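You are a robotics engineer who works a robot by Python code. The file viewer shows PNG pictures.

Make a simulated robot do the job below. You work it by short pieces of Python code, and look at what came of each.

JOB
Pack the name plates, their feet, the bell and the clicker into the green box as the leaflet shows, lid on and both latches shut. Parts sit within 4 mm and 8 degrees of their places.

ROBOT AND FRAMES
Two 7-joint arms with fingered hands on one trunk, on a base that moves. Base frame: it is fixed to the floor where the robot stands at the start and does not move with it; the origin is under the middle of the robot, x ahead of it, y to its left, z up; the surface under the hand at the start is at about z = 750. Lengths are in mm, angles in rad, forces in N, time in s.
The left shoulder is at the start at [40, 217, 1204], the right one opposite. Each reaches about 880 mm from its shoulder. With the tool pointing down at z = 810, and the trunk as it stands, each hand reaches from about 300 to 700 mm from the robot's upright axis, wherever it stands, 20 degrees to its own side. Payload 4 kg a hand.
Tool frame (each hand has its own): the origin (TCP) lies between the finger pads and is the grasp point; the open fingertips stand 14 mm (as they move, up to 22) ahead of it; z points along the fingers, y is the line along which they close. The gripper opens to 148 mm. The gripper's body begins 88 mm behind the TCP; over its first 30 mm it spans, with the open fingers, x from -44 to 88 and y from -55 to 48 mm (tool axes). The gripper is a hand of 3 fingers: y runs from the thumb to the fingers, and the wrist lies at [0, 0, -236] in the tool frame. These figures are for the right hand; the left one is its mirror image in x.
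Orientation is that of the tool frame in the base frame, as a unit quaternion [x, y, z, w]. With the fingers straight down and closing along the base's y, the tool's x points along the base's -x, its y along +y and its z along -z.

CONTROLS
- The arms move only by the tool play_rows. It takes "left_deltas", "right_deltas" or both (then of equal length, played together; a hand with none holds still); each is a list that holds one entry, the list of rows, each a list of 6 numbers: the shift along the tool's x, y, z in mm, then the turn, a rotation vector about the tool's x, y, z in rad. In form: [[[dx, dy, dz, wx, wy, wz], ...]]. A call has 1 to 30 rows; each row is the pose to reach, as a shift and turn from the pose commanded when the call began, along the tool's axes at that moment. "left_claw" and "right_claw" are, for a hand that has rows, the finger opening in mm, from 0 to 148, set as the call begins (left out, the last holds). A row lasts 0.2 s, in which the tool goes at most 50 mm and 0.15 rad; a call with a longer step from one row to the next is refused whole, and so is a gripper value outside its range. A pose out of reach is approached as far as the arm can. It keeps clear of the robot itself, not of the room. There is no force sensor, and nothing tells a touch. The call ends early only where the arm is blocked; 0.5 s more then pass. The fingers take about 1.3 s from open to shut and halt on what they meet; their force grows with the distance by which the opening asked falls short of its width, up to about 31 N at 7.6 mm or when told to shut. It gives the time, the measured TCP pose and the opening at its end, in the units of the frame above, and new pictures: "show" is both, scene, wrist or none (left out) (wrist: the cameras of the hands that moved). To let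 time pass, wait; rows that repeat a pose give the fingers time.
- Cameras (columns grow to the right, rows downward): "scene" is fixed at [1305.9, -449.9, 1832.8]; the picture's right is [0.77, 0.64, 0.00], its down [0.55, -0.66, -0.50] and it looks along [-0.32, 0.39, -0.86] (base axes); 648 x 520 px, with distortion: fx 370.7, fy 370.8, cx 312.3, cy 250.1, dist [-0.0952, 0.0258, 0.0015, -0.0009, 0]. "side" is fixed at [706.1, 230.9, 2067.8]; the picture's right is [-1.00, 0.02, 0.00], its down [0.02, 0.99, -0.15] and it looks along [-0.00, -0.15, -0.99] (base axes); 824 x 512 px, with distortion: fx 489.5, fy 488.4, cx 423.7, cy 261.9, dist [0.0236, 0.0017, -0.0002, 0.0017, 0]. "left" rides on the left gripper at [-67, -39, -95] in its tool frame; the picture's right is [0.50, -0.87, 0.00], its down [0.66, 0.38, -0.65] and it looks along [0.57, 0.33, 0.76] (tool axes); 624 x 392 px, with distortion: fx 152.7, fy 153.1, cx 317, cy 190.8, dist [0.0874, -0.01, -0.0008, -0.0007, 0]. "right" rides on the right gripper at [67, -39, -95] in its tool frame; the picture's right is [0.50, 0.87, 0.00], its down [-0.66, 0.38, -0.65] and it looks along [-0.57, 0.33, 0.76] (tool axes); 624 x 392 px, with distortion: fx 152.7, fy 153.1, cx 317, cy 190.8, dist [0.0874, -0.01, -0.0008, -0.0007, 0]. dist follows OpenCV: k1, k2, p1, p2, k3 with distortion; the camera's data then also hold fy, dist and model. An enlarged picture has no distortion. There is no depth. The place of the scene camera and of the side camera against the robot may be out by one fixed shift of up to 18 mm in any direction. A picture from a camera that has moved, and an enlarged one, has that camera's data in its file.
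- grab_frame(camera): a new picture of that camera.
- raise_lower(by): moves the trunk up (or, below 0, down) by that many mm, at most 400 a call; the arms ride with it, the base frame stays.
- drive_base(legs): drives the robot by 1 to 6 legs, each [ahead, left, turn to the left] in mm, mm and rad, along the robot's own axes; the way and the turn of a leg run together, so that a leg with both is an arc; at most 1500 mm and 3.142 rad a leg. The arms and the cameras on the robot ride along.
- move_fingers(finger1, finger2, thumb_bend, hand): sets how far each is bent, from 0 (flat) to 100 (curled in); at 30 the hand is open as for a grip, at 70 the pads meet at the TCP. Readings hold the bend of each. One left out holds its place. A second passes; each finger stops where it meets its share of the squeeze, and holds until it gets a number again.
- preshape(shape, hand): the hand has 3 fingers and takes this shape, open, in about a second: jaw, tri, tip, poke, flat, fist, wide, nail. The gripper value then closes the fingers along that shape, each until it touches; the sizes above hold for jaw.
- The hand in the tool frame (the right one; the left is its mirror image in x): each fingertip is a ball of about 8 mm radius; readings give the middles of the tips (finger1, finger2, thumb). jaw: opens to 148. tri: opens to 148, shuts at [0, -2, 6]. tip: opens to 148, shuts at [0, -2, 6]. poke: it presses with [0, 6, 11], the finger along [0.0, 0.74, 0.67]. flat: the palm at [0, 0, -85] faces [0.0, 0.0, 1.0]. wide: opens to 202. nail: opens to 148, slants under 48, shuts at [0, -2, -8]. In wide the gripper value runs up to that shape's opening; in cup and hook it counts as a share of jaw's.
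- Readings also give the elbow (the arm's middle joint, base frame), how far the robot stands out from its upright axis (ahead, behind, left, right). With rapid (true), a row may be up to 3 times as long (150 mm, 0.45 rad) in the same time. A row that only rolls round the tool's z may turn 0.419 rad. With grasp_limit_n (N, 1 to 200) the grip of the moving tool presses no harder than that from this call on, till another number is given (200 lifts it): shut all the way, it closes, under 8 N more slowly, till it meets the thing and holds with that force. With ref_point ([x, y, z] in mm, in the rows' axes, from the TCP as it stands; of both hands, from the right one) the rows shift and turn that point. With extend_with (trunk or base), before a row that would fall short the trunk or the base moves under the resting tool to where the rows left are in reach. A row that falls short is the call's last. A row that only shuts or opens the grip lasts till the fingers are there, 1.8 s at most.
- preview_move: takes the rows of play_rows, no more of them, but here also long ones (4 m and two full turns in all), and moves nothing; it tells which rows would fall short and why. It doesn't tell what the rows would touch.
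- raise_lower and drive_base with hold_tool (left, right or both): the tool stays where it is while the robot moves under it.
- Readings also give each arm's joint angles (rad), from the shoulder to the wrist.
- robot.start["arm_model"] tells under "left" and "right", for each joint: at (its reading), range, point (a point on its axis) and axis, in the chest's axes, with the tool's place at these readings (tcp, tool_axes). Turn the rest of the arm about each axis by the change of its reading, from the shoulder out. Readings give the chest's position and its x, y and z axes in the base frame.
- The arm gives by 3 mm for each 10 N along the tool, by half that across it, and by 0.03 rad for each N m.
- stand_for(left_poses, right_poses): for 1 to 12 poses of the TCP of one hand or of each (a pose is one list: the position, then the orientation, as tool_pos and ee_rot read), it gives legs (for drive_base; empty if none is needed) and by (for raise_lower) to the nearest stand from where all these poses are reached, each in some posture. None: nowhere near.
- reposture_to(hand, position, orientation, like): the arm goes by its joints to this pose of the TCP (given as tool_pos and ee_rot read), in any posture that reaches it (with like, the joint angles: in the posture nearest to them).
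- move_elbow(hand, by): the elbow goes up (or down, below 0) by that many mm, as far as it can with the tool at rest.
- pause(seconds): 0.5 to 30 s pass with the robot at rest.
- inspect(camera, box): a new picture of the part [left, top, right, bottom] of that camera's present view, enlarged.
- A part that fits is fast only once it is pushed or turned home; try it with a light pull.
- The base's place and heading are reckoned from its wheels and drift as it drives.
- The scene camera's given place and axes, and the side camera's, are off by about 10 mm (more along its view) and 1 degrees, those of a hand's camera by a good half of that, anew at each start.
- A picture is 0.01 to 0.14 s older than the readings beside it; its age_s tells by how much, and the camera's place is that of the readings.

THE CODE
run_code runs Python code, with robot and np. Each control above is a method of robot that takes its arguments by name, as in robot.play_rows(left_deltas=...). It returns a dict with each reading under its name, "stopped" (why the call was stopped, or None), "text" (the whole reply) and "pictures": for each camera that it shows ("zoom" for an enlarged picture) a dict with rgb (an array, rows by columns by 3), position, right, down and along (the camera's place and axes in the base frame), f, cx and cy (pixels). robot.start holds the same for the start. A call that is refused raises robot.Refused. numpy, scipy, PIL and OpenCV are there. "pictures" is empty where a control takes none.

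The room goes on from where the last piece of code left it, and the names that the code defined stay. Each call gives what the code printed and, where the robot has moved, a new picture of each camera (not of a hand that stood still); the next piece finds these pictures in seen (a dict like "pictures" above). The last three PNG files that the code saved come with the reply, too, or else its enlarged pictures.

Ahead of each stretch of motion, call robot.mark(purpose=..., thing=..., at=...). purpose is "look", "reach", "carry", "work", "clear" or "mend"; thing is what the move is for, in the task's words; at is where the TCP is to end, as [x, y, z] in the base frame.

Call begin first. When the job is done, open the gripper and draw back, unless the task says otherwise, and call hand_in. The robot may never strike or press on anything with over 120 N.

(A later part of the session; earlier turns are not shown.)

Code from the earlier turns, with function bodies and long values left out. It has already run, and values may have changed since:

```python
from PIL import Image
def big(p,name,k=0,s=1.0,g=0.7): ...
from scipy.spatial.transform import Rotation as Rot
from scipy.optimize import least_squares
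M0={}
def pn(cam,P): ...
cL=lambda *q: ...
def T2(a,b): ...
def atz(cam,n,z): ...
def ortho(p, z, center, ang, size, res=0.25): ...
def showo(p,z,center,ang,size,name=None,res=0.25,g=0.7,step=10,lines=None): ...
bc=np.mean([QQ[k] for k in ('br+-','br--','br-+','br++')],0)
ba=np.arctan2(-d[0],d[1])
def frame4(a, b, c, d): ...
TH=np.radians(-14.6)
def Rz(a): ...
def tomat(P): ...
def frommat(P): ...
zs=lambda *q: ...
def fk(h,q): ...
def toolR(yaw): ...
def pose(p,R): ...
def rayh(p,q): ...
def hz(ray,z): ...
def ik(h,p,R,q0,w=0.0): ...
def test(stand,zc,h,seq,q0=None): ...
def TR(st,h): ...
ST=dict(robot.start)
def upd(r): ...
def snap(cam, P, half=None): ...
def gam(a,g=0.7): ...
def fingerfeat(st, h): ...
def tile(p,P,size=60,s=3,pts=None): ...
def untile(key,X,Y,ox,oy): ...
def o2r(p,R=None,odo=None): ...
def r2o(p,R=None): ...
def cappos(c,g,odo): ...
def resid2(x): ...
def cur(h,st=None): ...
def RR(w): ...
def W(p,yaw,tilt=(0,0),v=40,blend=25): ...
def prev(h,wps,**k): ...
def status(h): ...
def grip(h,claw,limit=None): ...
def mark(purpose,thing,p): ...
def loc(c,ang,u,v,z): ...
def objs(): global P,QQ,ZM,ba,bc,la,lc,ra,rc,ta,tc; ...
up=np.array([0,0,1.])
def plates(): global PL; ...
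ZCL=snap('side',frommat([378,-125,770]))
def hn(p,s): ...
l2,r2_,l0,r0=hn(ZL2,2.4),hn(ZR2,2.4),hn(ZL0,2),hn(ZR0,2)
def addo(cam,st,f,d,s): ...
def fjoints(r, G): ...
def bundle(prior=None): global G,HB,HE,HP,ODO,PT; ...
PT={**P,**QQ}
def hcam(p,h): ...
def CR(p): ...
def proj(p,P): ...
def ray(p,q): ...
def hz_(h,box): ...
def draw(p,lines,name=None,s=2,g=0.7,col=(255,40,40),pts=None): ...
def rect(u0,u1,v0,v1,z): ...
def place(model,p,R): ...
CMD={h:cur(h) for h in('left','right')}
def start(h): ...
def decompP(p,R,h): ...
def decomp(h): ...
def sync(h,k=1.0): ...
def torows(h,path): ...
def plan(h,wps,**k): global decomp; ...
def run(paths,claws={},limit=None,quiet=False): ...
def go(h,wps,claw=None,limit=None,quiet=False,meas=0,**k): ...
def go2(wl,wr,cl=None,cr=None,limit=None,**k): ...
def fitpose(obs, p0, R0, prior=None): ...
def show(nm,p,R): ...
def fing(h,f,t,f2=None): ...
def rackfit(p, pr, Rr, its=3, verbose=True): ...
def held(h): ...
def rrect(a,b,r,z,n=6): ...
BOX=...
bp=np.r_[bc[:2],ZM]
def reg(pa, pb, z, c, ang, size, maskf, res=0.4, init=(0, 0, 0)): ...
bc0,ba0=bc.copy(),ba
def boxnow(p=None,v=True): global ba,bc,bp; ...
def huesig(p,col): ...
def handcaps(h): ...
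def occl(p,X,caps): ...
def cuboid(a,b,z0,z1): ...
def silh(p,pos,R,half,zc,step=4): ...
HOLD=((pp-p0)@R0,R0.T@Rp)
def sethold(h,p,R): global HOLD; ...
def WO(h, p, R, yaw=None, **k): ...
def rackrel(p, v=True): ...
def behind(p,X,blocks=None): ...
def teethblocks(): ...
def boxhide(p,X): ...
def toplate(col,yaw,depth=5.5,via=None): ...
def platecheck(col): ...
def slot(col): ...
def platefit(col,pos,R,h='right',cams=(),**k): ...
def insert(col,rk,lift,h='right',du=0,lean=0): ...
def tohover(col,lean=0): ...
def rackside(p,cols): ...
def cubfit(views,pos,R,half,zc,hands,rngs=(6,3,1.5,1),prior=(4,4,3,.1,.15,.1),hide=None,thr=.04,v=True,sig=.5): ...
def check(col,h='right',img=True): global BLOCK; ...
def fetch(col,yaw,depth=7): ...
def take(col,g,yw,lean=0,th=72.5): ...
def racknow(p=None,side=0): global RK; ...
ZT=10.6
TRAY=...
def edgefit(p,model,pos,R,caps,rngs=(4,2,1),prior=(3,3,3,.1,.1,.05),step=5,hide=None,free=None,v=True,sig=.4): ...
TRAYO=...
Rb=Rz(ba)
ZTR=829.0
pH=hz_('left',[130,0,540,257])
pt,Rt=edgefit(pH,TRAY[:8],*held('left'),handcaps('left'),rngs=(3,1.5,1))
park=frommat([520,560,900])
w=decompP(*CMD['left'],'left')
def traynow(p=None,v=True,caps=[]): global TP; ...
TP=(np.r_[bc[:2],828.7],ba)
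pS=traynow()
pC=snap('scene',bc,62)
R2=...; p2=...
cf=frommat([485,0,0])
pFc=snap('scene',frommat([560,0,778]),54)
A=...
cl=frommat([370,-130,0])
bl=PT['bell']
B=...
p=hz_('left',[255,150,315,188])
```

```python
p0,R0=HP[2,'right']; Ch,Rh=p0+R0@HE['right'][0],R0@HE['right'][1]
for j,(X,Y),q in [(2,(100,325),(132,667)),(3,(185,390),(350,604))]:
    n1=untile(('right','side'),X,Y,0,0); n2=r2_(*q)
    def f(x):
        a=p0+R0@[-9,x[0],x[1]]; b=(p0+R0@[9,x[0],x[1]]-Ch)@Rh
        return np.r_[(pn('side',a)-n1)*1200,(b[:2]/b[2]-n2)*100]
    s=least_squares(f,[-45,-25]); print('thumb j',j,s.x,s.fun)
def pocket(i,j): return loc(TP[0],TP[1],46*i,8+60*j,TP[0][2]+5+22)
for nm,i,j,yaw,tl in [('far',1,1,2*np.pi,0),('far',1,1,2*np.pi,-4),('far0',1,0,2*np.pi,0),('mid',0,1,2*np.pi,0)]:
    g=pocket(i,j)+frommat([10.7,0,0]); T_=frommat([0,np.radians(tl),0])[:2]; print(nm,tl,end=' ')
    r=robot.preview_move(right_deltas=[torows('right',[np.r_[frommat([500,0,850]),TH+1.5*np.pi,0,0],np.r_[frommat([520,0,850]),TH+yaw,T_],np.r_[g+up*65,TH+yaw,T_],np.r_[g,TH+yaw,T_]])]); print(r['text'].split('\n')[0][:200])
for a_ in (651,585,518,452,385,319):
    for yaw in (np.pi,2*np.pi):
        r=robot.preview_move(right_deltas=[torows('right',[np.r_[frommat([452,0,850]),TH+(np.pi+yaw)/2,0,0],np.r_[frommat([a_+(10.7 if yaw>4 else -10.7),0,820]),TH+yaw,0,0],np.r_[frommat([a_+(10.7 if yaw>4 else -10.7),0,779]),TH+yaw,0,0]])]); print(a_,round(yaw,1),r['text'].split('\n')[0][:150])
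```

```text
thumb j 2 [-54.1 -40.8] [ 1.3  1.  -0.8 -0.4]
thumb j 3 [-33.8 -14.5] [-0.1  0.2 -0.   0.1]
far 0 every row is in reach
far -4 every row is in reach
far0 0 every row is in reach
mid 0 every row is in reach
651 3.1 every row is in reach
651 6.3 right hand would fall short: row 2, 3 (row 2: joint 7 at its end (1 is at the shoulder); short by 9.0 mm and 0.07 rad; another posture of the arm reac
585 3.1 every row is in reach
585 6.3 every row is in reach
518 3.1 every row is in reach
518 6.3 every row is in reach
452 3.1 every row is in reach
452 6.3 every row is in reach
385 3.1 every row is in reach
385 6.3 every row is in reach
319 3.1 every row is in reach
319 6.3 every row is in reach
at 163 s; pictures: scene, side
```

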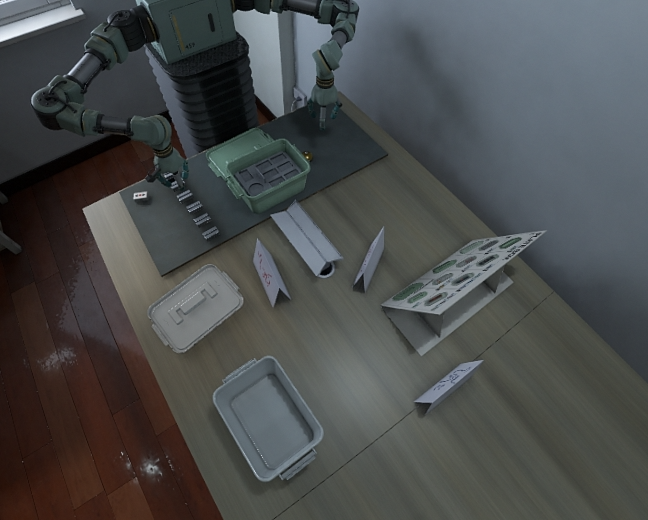

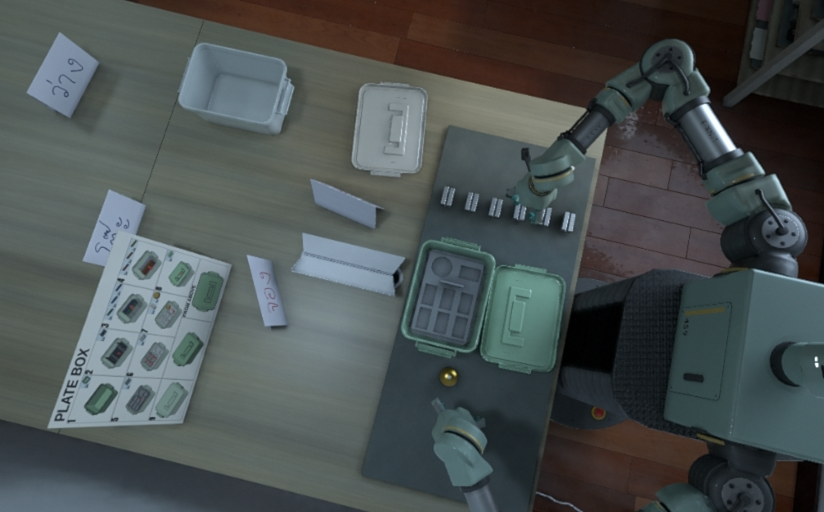

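```python
FOOT=[rect(2.7,14,-25,25,0),rect(-14,-2.7,-25,25,0)]   # origin: middle of the top
FOOT3=FOOT+[rect(-14,14,-25,25,-22)]+[np.array([[s*14,t*25,0],[s*14,t*25,-22.]]) for s in(1,-1) for t in(1,-1)]
ZF=779.2
FEET={k:(np.r_[PL[k][0][:2],ZF],PL[k][1]) for k in PL}
def footside(k,p=None):
    c,a=FEET[k]; p=snap('side',c) if p is None else p
    pos,R=edgefit(p,FOOT,c,Rz(a),handcaps('right'),rngs=(3.5,1.5,.8),prior=(3,3,.02,.0005,.0005,.05),step=2.5,v=False)
    FEET[k]=(pos,np.arctan2(R[1,0],R[0,0])); print(k,tomat(pos),np.degrees(FEET[k][1]-TH).round(2))
for k in ('orange','purple','green','yellow'): footside(k)
def footcam(k,box=(200,40,440,191)):
    c,a=FEET[k]; p=hz_('right',list(box))
    pos,R=edgefit(p,FOOT,c,Rz(a),handcaps('right'),rngs=(3,1.5,.8),prior=(2,2,.3,.002,.002,.03),step=2.5)
    print(k,'seen off by',tomat(pos-c),np.degrees(np.arctan2(R[1,0],R[0,0])-a).round(2)); return pos,R,p
pos,R,p=footcam('red'); draw(p,place(FOOT3,pos,R),'b.png',1.2)
FEET['red']=(pos,np.arctan2(R[1,0],R[0,0]))
YF=10.7; DEP=6
def footgrasp(k,yaw):
    c,a=FEET[k]; sg=-1 if abs(yaw-np.pi)<1 else 1
    return loc(c,a,sg*YF,0,ZF-DEP+6),a+yaw
g,yw=footgrasp('red',np.pi); mark('reach','foot',g)
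go('right',[W(g+up*25,yw,v=22,blend=10),W(g,yw,v=13)],claw=62,limit=10,meas=.5)
pos,R,p=footcam('red'); sethold('right',pos,R); draw(p,place(FOOT3,pos,R),'c.png',1.2)
fing('right',63.5,61)
```

```text
orange [651.6   5.  779.2] -0.31
purple [584.8   5.1 779.2] 0.08
green [518.8   5.2 779.2] 0.3
yellow [320.3  -2.5 779.2] -0.02
edges 85 med 0.29
red seen off by [0.3 0.2 0.1] 0.45
right mat [440.8  -2.1 778.8] yaw 180.52 tilt [-0.14, -0.18] open 61.3 q [1.31, 1.0, -1.85, 1.99, -2.33, 1.4, 0.68] t 164.5
  rows 5 err [-0.9  0.6 -0.4] [-0.13, -0.18, -0.14]
edges 57 med 0.28
red seen off by [ 0.4  1.4 -0. ] 0.33
open 31.6 bend [59.0, 58.0, 61.0] tips [[23.4, 14.5, 6.9], [-23.8, 15.1, 8.2], [-0.5, -26.2, 6.7]]
at 166 s; pictures: scene, right, side, b.png, c.png
```

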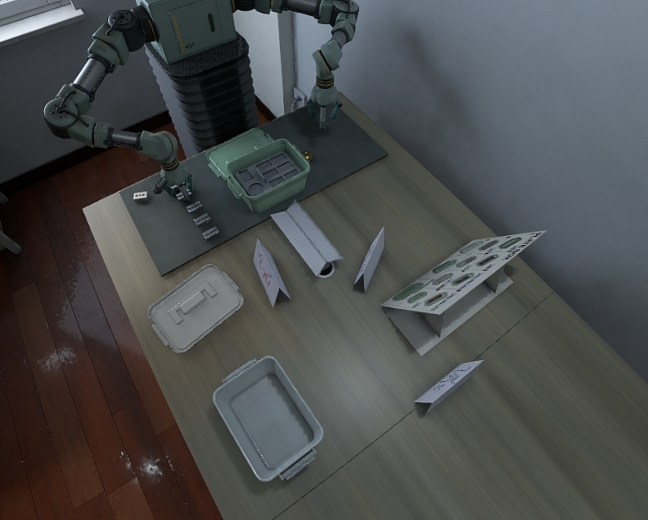

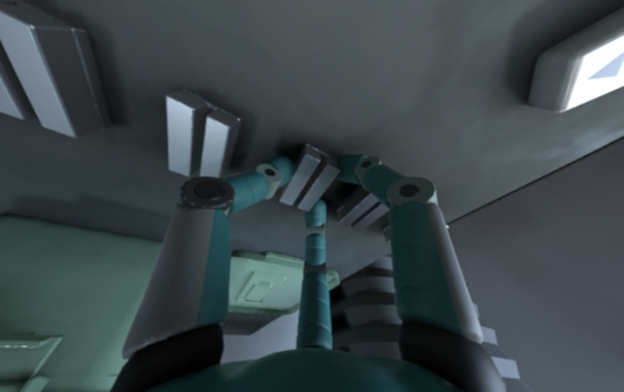

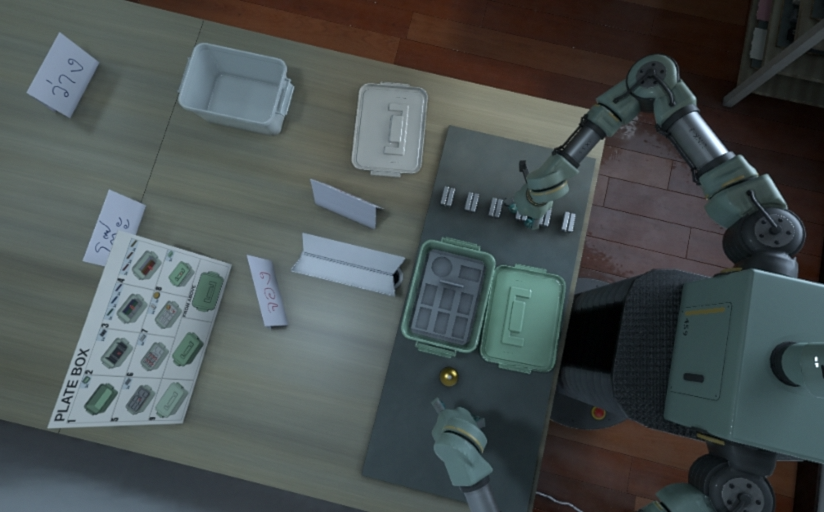

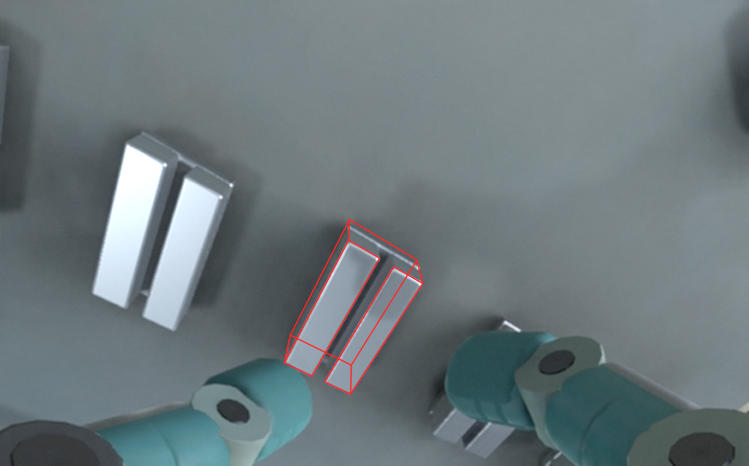

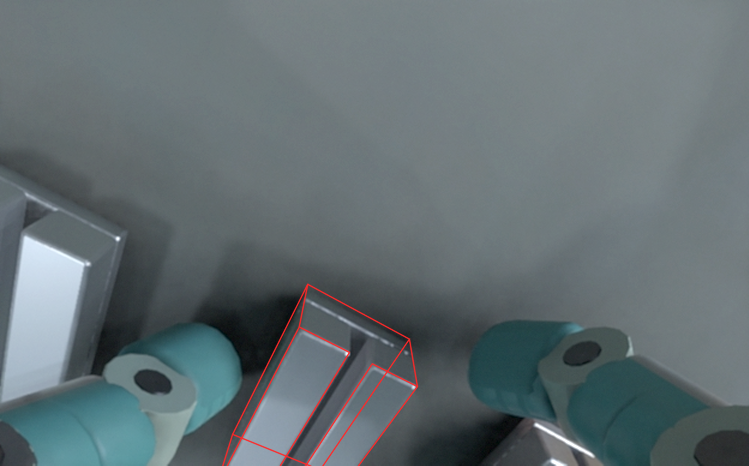

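```python
FB=[245,115,385,203+0]
def footin(img='a.png',prior=(2,2,1,.03,.03,.05),rngs=(3,1.5,.8),caps=None):
    p=hz_('right',[235,125,395,226]); pe,Re=held('right')
    mod=FOOT+[np.array([[-14,25*s,-22],[14,25*s,-22.]]) for s in [np.sign((p['C']-pe)@Re[:,1])]]
    pos,R=edgefit(p,mod,pe,Re,[(c,r*.62 if r<20 else r) for c,r in handcaps('right')],rngs=rngs,prior=prior,step=2)
    p0,R0=cur('right'); print('foot in tool',(pos-p0)@R0); show('foot',pos,R)
    if img: draw(p,place(FOOT3,pos,R),img,1.5,pts=[p0+R0@np.array(t) for t in ST['right_fingertips']])
    return pos,R
w=decompP(*CMD['right'],'right'); mark('carry','foot',pocket(-1,1))
go('right',[W(w[:3]+up*22,w[3],v=8)]); print(ST['right_fingertips'])
p0,R0=cur('right'); pe,Re=held('right'); ty=np.array(ST['right_fingertips'])[:,1]; yc=((ty[0]+ty[1])/2+ty[2])/2
sethold('right',pe+R0[:,1]*(yc-HOLD[0][1]),Re)
pos,R=footin()
```

```text
right mat [444.   -2.  800.6] yaw 180.52 tilt [0.02, -0.16] open 31.0 q [1.35, 1.02, -1.84, 2.02, -2.31, 1.45, 0.66] t 167.1
  rows 3 err [ 2.5  0.6 -0.5] [-0.1, -0.02, -0.16]
[[23.1, 15.5, 7.4], [-24.2, 16.1, 8.7], [0.7, -23.6, 5.2]]
edges 117 med 0.23
foot in tool [-2.2 -3.   0.5]
foot mat [446.9   0.3 800.1] yaw,pitch(about y),roll(about x) [1.34, -2.66, 0.44]
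at 167 s; pictures: scene, right, side, a.png
```

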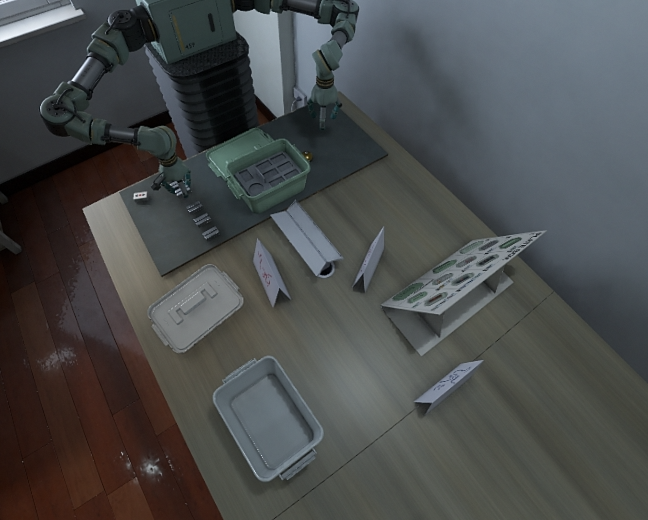

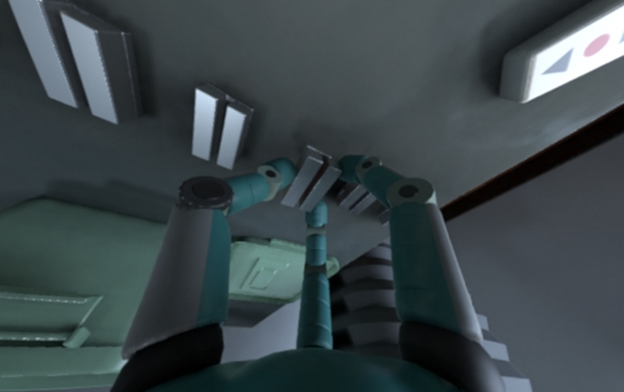

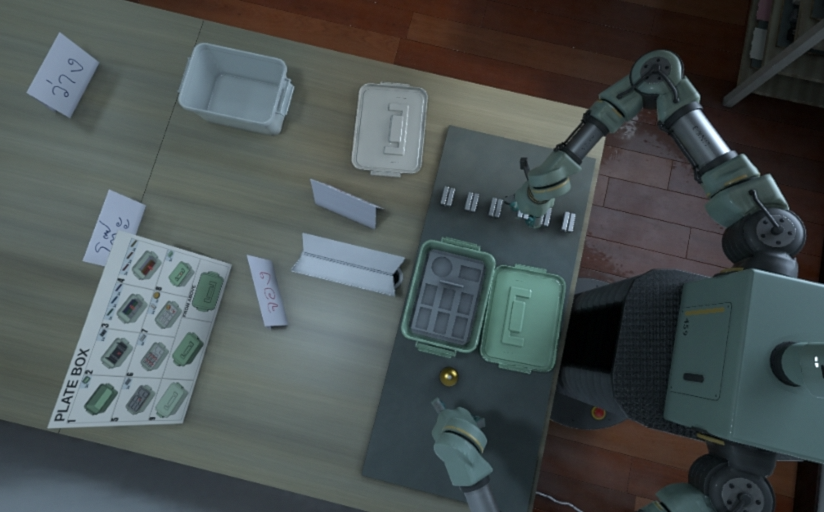

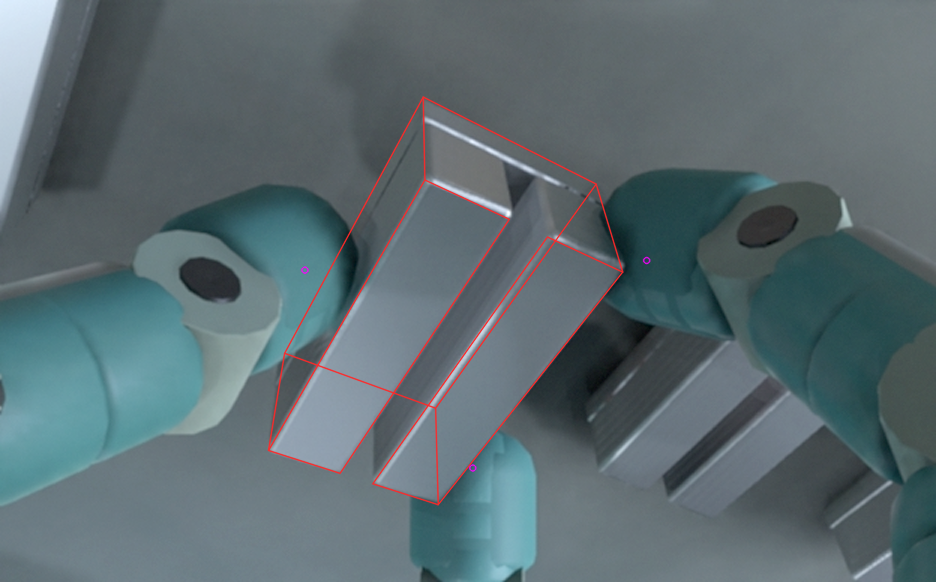

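```python
sethold('right',pos,R)
PLACED=[]
def trayrel(p,h,obj,v=True):
    blocks=[(pocket(*ij)-up*11,Rz(TP[1]),np.array([15.5,26.5,12.])) for ij in PLACED]+[(loc(TP[0],TP[1],0,-28.3,TP[0][2]+22),Rz(TP[1]),np.array([31,3.5,12.]))]+obj
    pt,Rt=edgefit(p,TRAY[:9],TP[0],Rz(TP[1]),handcaps(h),rngs=(3,1.5,.8),prior=(2,2,1.2,.005,.005,.008),step=3,hide=lambda p,X:behind(p,X+up*.5,blocks)|boxhide(p,X),v=v)
    return pt,Rt
def align(ij,img='a.png',h='right'):
    pos,R=footin(None,prior=(.7,.7,.4,.015,.015,.015),rngs=(1.5,.8)); sethold(h,pos,R)
    p=hz_(h,[170,50,460,232]); pt,Rt=trayrel(p,h,[(pos-R[:,2]*11,R,np.array([15.5,26.5,12.5]))])
    c=np.array([46*ij[0],8+60*ij[1],ZT]); b=(pos-R[:,2]*22-pt)@Rt-c; e=Rot.from_matrix(Rt.T@R).as_euler('ZYX'); e[0]=(e[0]+np.pi/2)%np.pi-np.pi/2
    print('tray seen off by',tomat(pt-TP[0]),'| bottom vs pocket (u,v,h)',b.round(2).tolist(),'yaw,tilts',np.degrees(e).round(2).tolist())
    if img: draw(p,place(FOOT3,pos,R)+place(TRAY[:9],pt,Rt),img,1.6,.6)
    return pt,Rt,b,e
def carryfoot(ij,h='right'):
    t=pocket(*ij); w=decompP(*CMD[h],h); Rs=Rz(TP[1])
    if held(h)[1][:,0]@Rs[:,0]<0: Rs=Rs@Rz(np.pi)
    side=frommat([max(0,400-tomat(w[:3])[0])*.9,0,0])
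    wps=[W(w[:3]+up*18,w[3],w[4:],v=12,blend=8),W(np.r_[w[:2],925]+side,w[3],w[4:],v=38,blend=35),WO(h,np.r_[t[:2],925],Rs,v=42,blend=25),WO(h,t+up*(5.6+4),Rs,v=22)]
    go(h,wps); print(ST[h+'_fingertips'])
carryfoot((-1,1)); pt,Rt,b,e=align((-1,1))
```

```text
right mat [543.6 342.  865.1] yaw 178.8 tilt [-0.13, 2.43] open 32.2 q [1.46, 0.06, -1.72, 1.33, -2.13, 1.69, 0.79] t 171.7
  rows 16 err [ 1.1  0.2 -0.9] [-0.04, 0.25, -0.14]
[[23.1, 13.6, 7.9], [-23.8, 14.5, 7.0], [0.0, -28.3, 6.2]]
edges 64 med 0.34
foot in tool [-1.5 -2.7  1.1]
foot mat [546.3 343.4 863.9] yaw,pitch(about y),roll(about x) [-1.25, 0.13, 1.55]
edges 181 med 0.39
tray seen off by [ 0.4 -0.8  0.7] | bottom vs pocket (u,v,h) [0.35, 0.92, 1.61] yaw,tilts [-0.96, -0.02, 1.45]
at 172 s; pictures: scene, right, side, a.png
```

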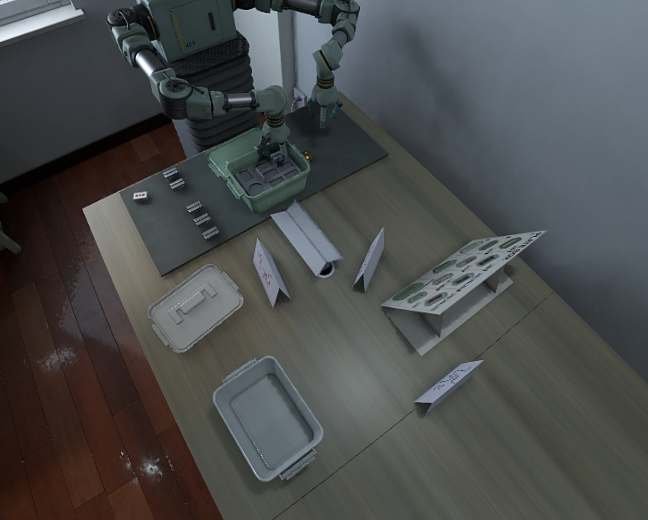

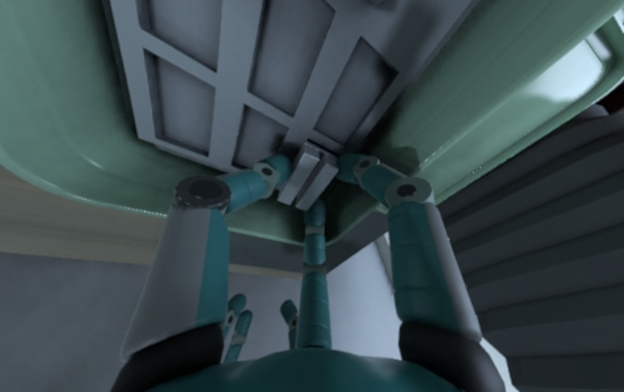

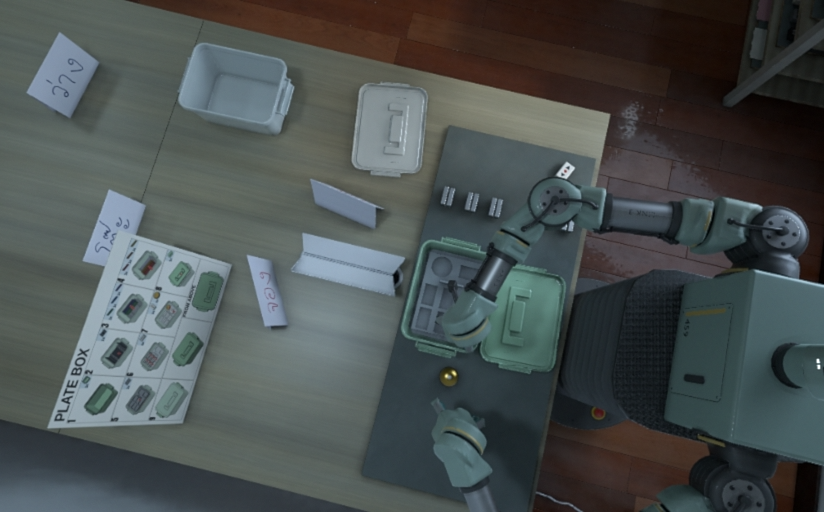

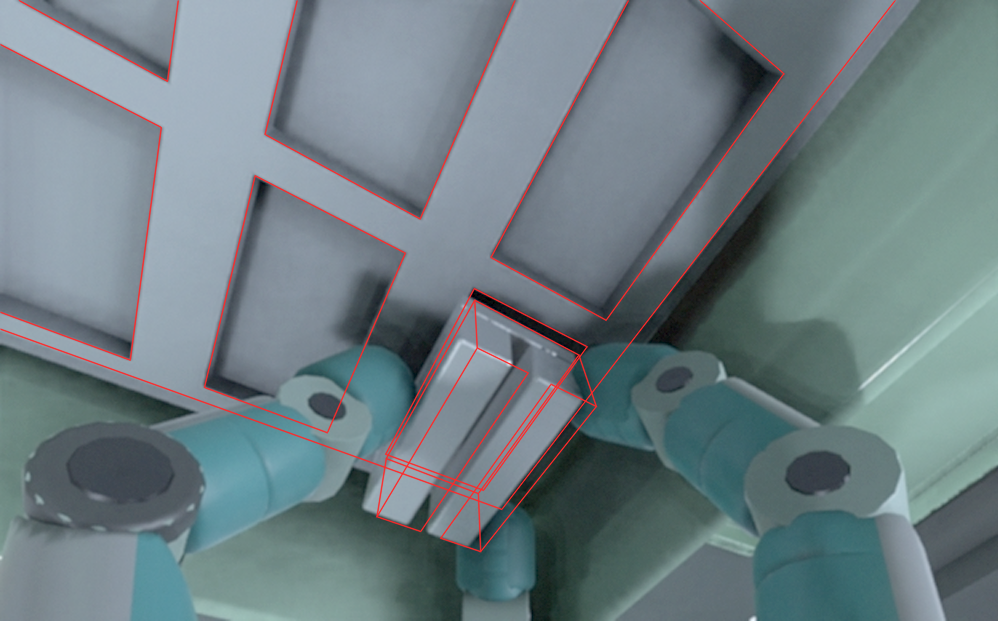

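```python
def refoot(h='right'):
    p0,R0=cur(h); pe,Re=held(h); ty=np.array(ST[h+'_fingertips'])[:,1]; yc=((ty[0]+ty[1])/2+ty[2])/2+.6
    sethold(h,pe+R0[:,1]*(yc-HOLD[0][1]),Re)
    pos,R=footin(None,prior=(2,1.5,.6,.03,.04,.04),rngs=(2.5,1.5,.8)); sethold(h,pos,R)
refoot(); pt,Rt,b,e=align((-1,1)); boxnow()
```

```text
edges 132 med 0.32
foot in tool [-1.6 -6.3  1.3]
foot mat [549.9 343.4 863.5] yaw,pitch(about y),roll(about x) [-1.3, 2.34, 1.64]
edges 132 med 0.3
foot in tool [-1.6 -6.3  1.3]
foot mat [549.9 343.4 863.5] yaw,pitch(about y),roll(about x) [-1.3, 2.46, 1.66]
edges 181 med 0.4
tray seen off by [ 0.4 -0.8  0.7] | bottom vs pocket (u,v,h) [2.99, 1.03, 1.24] yaw,tilts [-1.02, 2.3, 1.56]
box shift [-0.2  0.1] -0.01 corr 0.5 -> [591.4 276.8 868.3]
at 172 s; pictures: a.png
```

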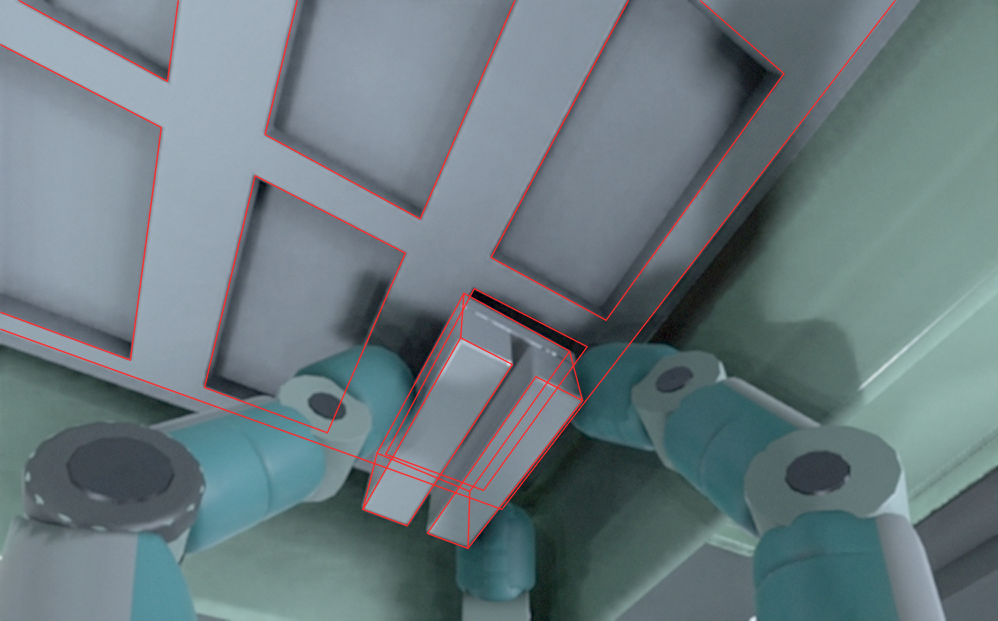

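```python
def nudge(h,moves,v=4):
    # moves: list of (shift in room axes, rotation matrix, pivot), each from the pose now commanded
    pm,Rm=cur(h); pc,Rc=CMD[h]; wps=[]
    for d,Rd,piv in moves:
        w=decompP(pc+d+(Rd-np.eye(3))@(pm-piv),Rd@Rc,h); wps.append(W(w[:3],w[3],w[4:],v=v,blend=1.5))
    return go(h,wps,quiet=True)
def correction(pt,Rt,b,h='right',height=22,aim=(0,0)):
    pos,R=held(h); Rs=Rt if Rt[:,0]@R[:,0]>0 else Rt@Rz(np.pi)
    return Rt@np.array([aim[0]-b[0],aim[1]-b[1],0]),Rs@R.T,pos-R[:,2]*height
d,Rd,piv=correction(pt,Rt,b)
nudge('right',[(d+up*.6,Rd,piv)]); print(ST['right_fingertips'])
pt,Rt,b,e=align((-1,1))
```

```text
[[22.1, 14.8, 8.6], [-22.7, 13.8, 7.2], [0.4, -25.2, 7.0]]
edges 124 med 0.28
foot in tool [-1.4 -5.1  1.6]
foot mat [545.  341.9 864.3] yaw,pitch(about y),roll(about x) [-0.91, 0.47, 0.31]
edges 186 med 0.43
tray seen off by [-0.7 -0.8  0.8] | bottom vs pocket (u,v,h) [0.17, -0.86, 1.91] yaw,tilts [-0.76, 0.36, 0.17]
at 173 s; pictures: scene, side, a.png
```

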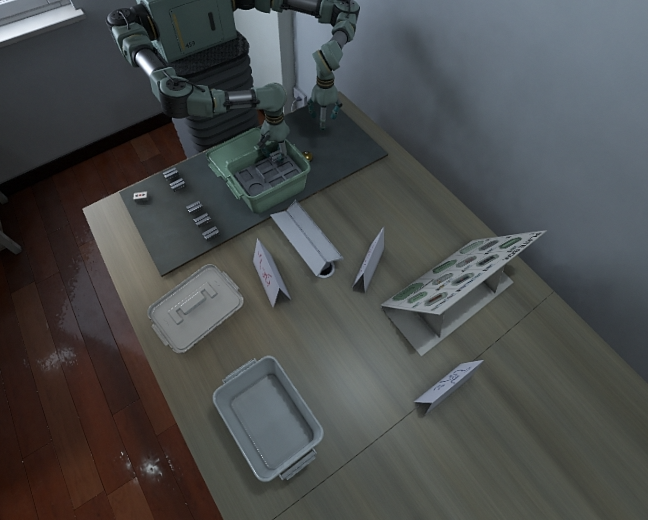

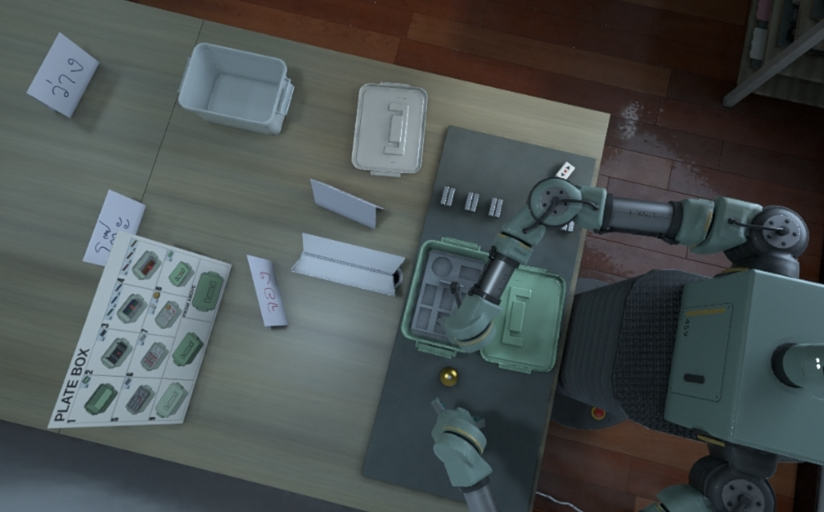

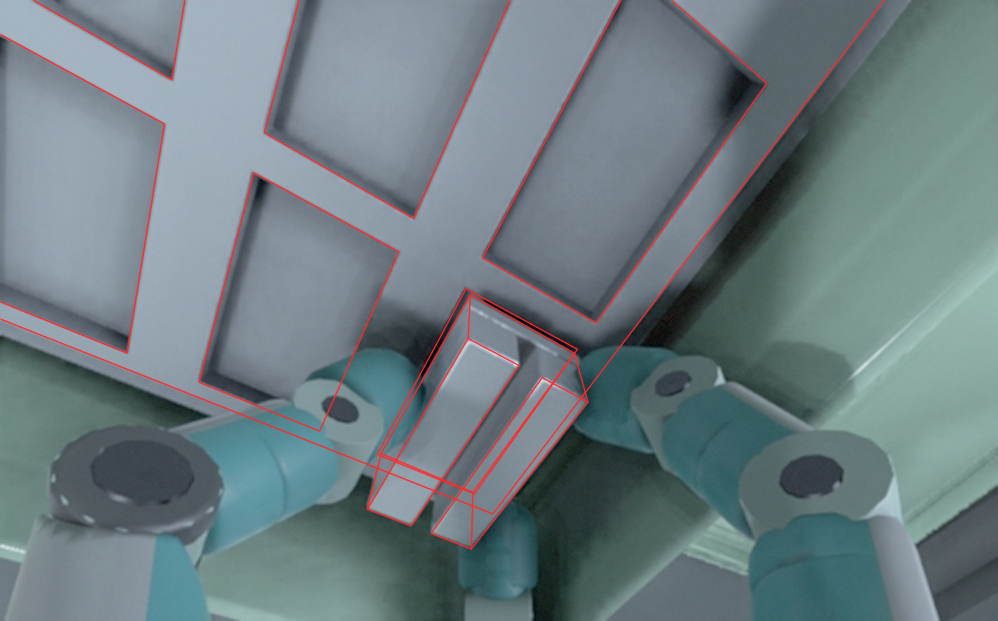

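```python
def nudge(h,moves,v=4,limit=None):
    pm,Rm=cur(h); pc,Rc=CMD[h]; wps=[]
    for d,Rd,piv in moves:
        w=decompP(pc+d+(Rd-np.eye(3))@(pm-piv),Rd@Rc,h); wps.append(W(w[:3],w[3],w[4:],v=v,blend=1.5))
    return go(h,wps,quiet=True,limit=limit)
d,Rd,piv=correction(pt,Rt,b)
nudge('right',[(d,Rd,piv)],limit=200); print(ST['right_fingertips'])
refoot(); pt,Rt,b,e=align((-1,1))
```

```text
[[21.2, 16.2, 8.4], [-21.8, 14.6, 6.8], [-0.4, -24.1, 5.8]]
edges 120 med 0.25
foot in tool [-1.4 -4.1  1.6]
foot mat [543.3 343.6 864.8] yaw,pitch(about y),roll(about x) [-0.52, -2.57, 0.86]
edges 120 med 0.22
foot in tool [-1.4 -4.1  1.5]
foot mat [543.3 343.5 864.8] yaw,pitch(about y),roll(about x) [-0.52, -2.72, 0.89]
edges 187 med 0.42
tray seen off by [-1.6  0.5  0.9] | bottom vs pocket (u,v,h) [0.91, -0.23, 2.35] yaw,tilts [-0.59, -2.83, 0.76]
at 174 s; pictures: scene, side, a.png
```

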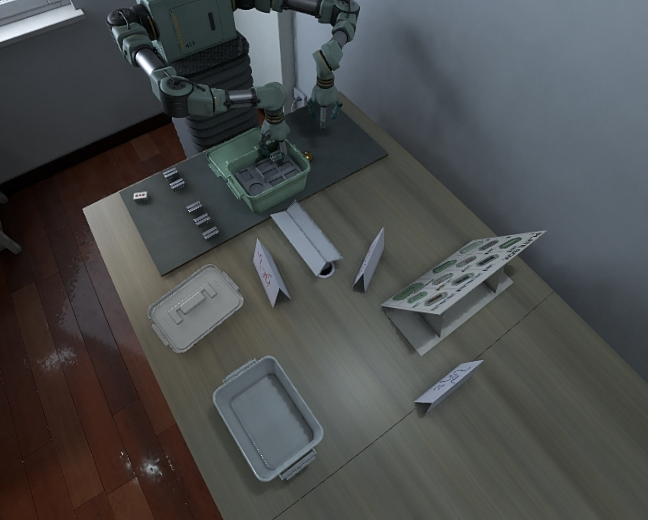

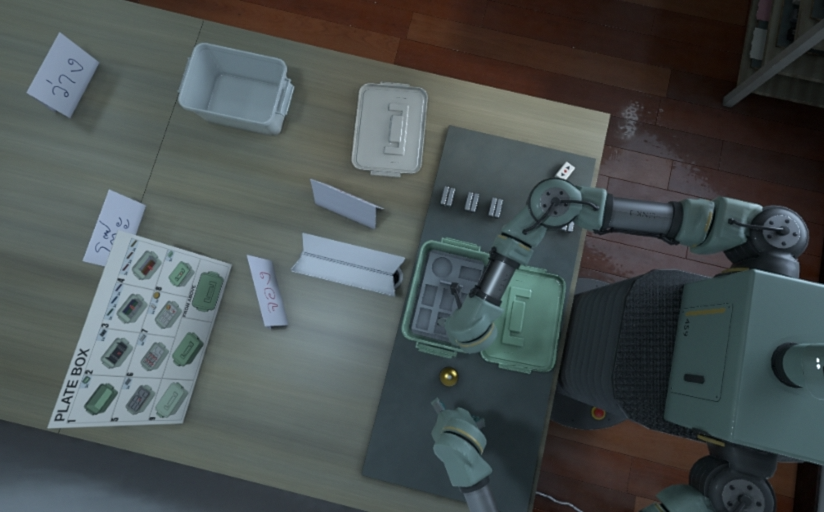

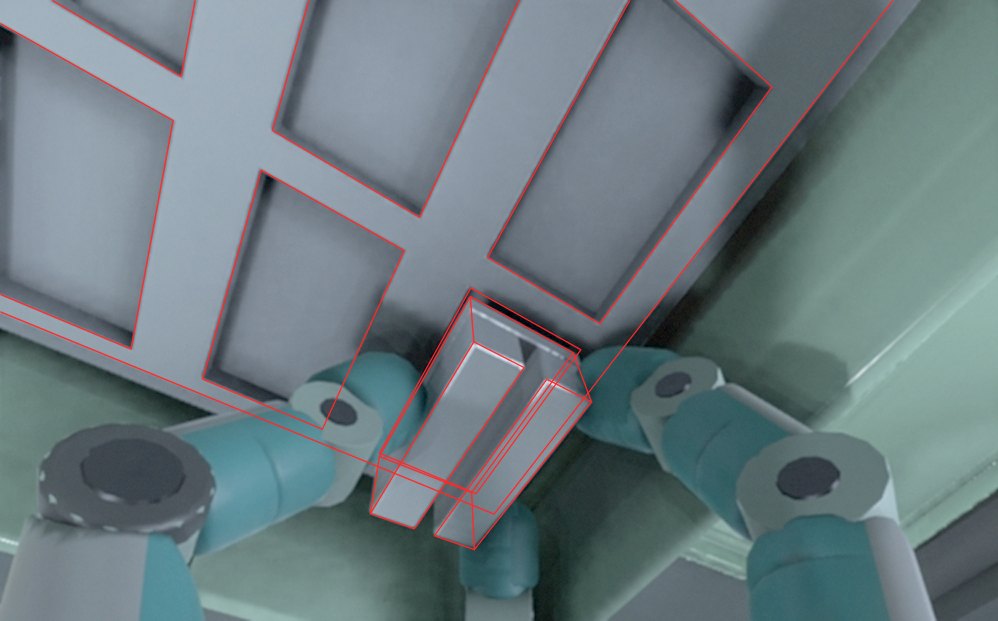

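```python
d,Rd,piv=correction(pt,Rt,b)
nudge('right',[(d-up*.5,Rd,piv),(d-up*(b[2]+4.3),Rd,piv)],v=2.5); print(ST['right_fingertips'])
refoot(); pt,Rt,b,e=align((-1,1))
```

```text
[[21.2, 16.2, 8.4], [-21.8, 14.6, 6.8], [-0.4, -24.1, 6.0]]
edges 120 med 0.25
foot in tool [-1.4 -3.6  1.7]
foot mat [541.5 342.2 858.5] yaw,pitch(about y),roll(about x) [0.51, 0.18, 0.58]
edges 119 med 0.25
foot in tool [-1.4 -3.6  1.8]
foot mat [541.5 342.2 858.5] yaw,pitch(about y),roll(about x) [0.53, 0.22, 0.62]
edges 188 med 0.42
tray seen off by [-2.9  0.6  0.1] | bottom vs pocket (u,v,h) [-0.43, -1.55, -3.1] yaw,tilts [0.21, 0.09, 0.57]
at 176 s; pictures: scene, right, side, a.png
```

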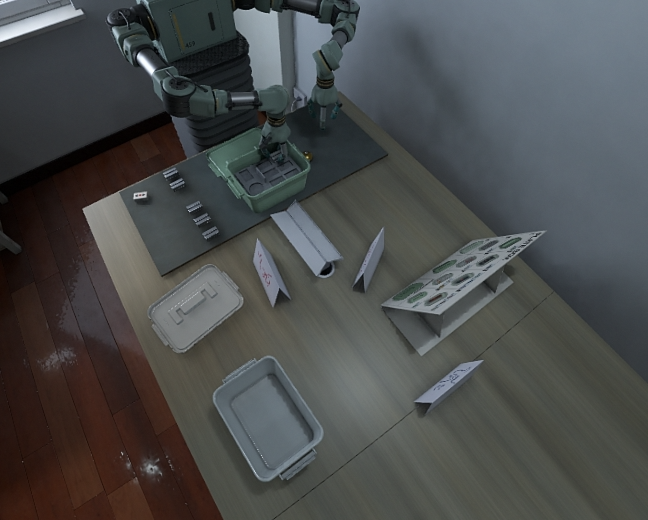

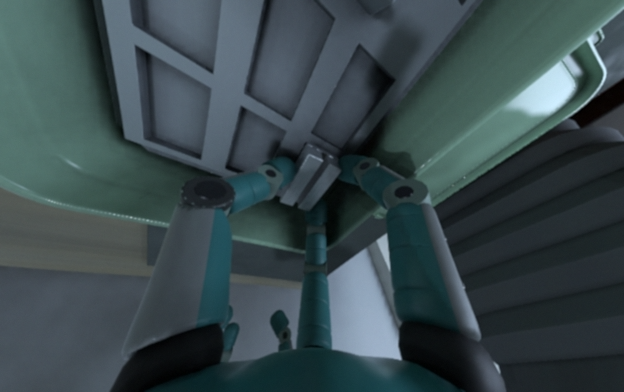

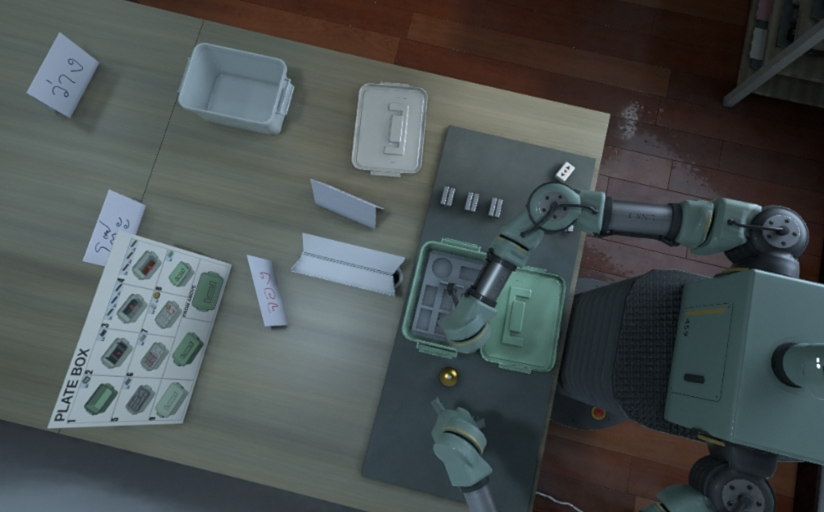

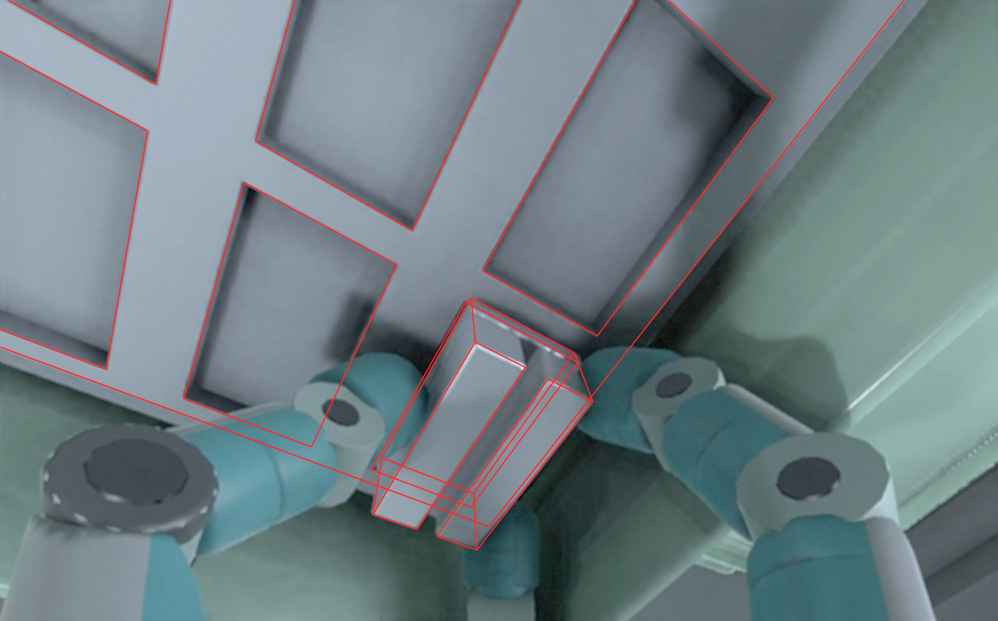

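```python
def release_foot(f=59.5,t=50,h='right'):
    mark('clear','foot',cur(h)[0]+up*60); fing(h,f,t)
def tofoot(k,yaw,h='right'):
    g,yw=footgrasp(k,yaw); w=decompP(*CMD[h],h); mark('reach','foot',g)
    inw=-cur(h)[1][:,1]*[1,1,0]
    via=np.r_[g[:2],905]+frommat([max(0,380-tomat(g)[0]),20,0])
    go(h,[W(w[:3]+up*16+inw*1.0,w[3],w[4:],v=14,blend=6),W(np.r_[w[:2]+inw[:2]*8,918],w[3],v=38,blend=25),W(via,yw,v=42,blend=45),W(g+up*30,yw,v=28)])
    pos,R,p=footcam(k,(215,90,415,216)); draw(p,place(FOOT3,pos,R),'c.png',1.0)
    return g,yw,pos,R
def topview(name='b.png'):
    boxnow(); p=snap('side',bc,85)
    global TP
    hide=lambda p,X:behind(p,X+up*.5,[(pocket(*ij)-up*11,Rz(TP[1]),np.array([15.5,26.5,12.])) for ij in PLACED])
    pt,Rt=edgefit(p,TRAY[:9],TP[0],Rz(TP[1]),[],rngs=(4,2,.8),prior=(3,3,.05,.0005,.0005,.03),hide=hide,v=False)
    TP=(pt,np.arctan2(Rt[1,0],Rt[0,0])); print('tray in box',((pt-bc)@Rz(ba))[:2],np.degrees(TP[1]-ba).round(2))
    showo(p,855.7,TP[0],TP[1],(170,230),name,res=.3,lines=[rect(46*i-14,46*i+14,60*j-17,60*j+33,0)[:,:2] for i,j in PLACED])
release_foot(); PLACED.append((-1,1))
g,yw,pos,R=tofoot('orange',np.pi); topview()
```

```text
open 49.7 bend [59.0, 64.0, 50.0] tips [[25.1, 14.6, 5.9], [-11.7, 17.0, 5.4], [0.4, -44.7, 6.0]]
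right mat [639.9   5.3 808.7] yaw 179.95 tilt [-0.11, 0.23] open 49.7 q [1.4, 0.59, -1.78, 1.1, -1.99, 1.47, 0.1] t 181.3
  rows 15 err [-1.   0.2 -0.5] [0.26, -0.05, 0.25]
edges 96 med 0.2
orange seen off by [-1.4  0.5 -0.2] -0.07
box shift [-5.4  7.6] -1.24 corr 0.54 -> [586.1 284.3 868.3]
tray in box [  1.5 -10.2] -0.71
at 181 s; pictures: scene, right, side, c.png, b.png
```

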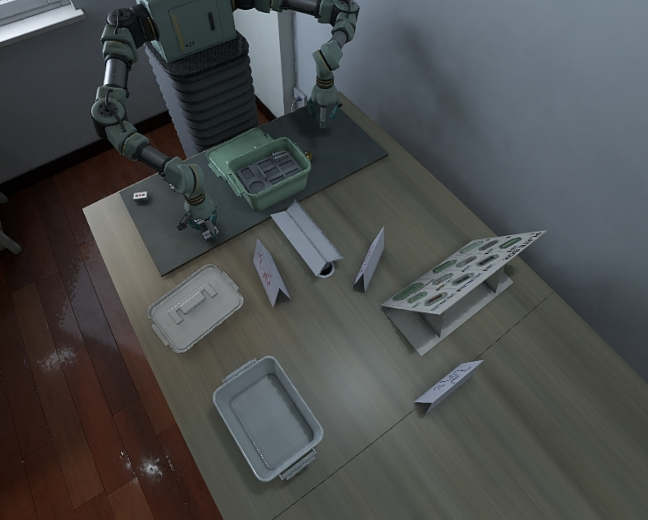

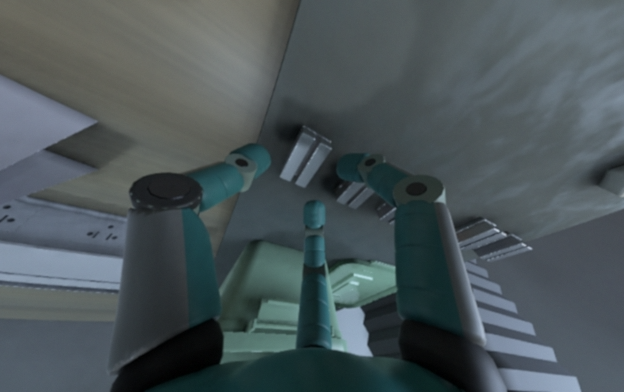

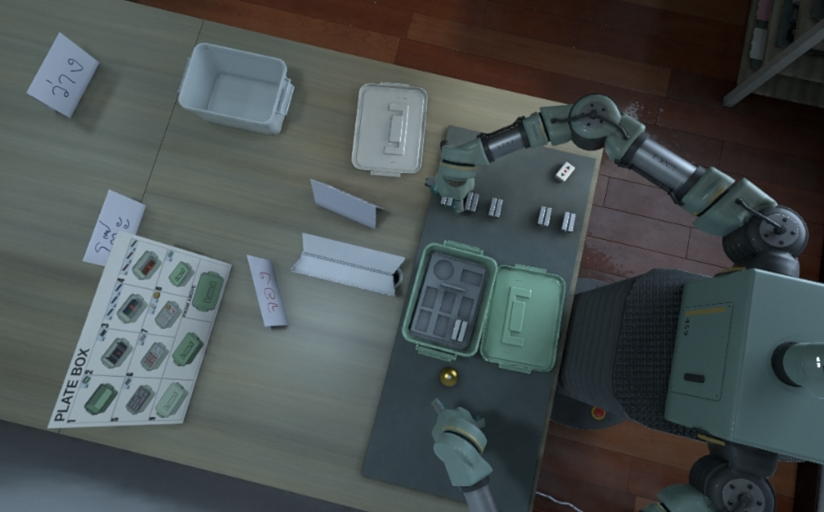

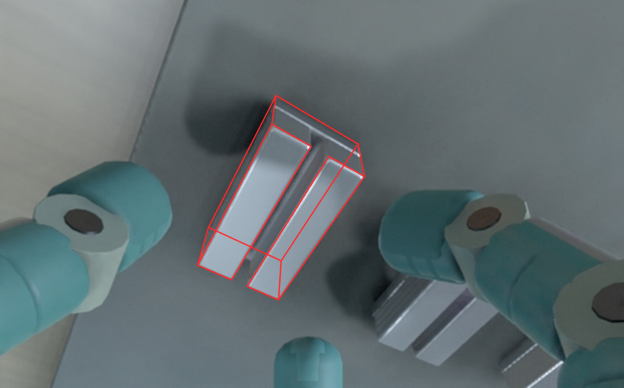

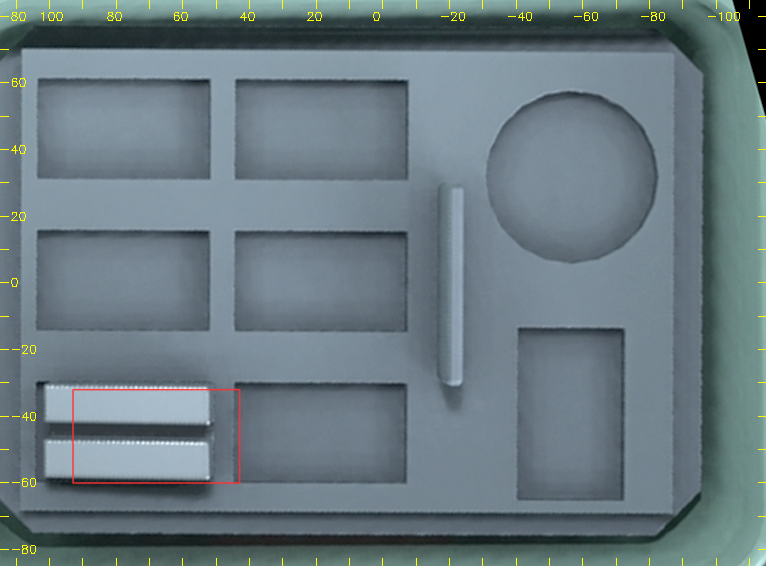

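```python
def boxnow(p=None,v=True):
    global bc,ba,bp
    p=snap('side',bc,90) if p is None else p; d=(bc-bc0)@Rz(ba0)
    x,cc=reg(M0['side'],p,872,bc0,ba0,(250,340),lambda U,V:((np.abs(U)>86)&(np.abs(U)<97)&(np.abs(V)<100)&(U>0))|((np.abs(V)>119)&(np.abs(V)<140)&(np.abs(U)<70)),init=(d[0],d[1],ba-ba0))
    bc=loc(bc0,ba0,x[0],x[1],bc0[2]); ba=ba0+x[2]; bp=np.r_[bc[:2],ZM]
    if v: print('box shift',x[:2],np.degrees(x[2]).round(2),'corr',round(cc,2),'->',tomat(bc))
TP=(loc(TP[0],TP[1],.5,10,TP[0][2]),TP[1]); topview()
p=snap('side',bc,95); draw(p,place(BOX[:2]+BOX[3:],bp,Rz(ba))+place(TRAY[:9]+TRAYO,TP[0],Rz(TP[1])),'a.png',1.3);
```

```text
box shift [-5.5  7.7] -1.24 corr 0.5 -> [586.1 284.4 868.3]
tray in box [ 1.4 -1.1] -0.95
at 181 s; pictures: b.png, a.png
```

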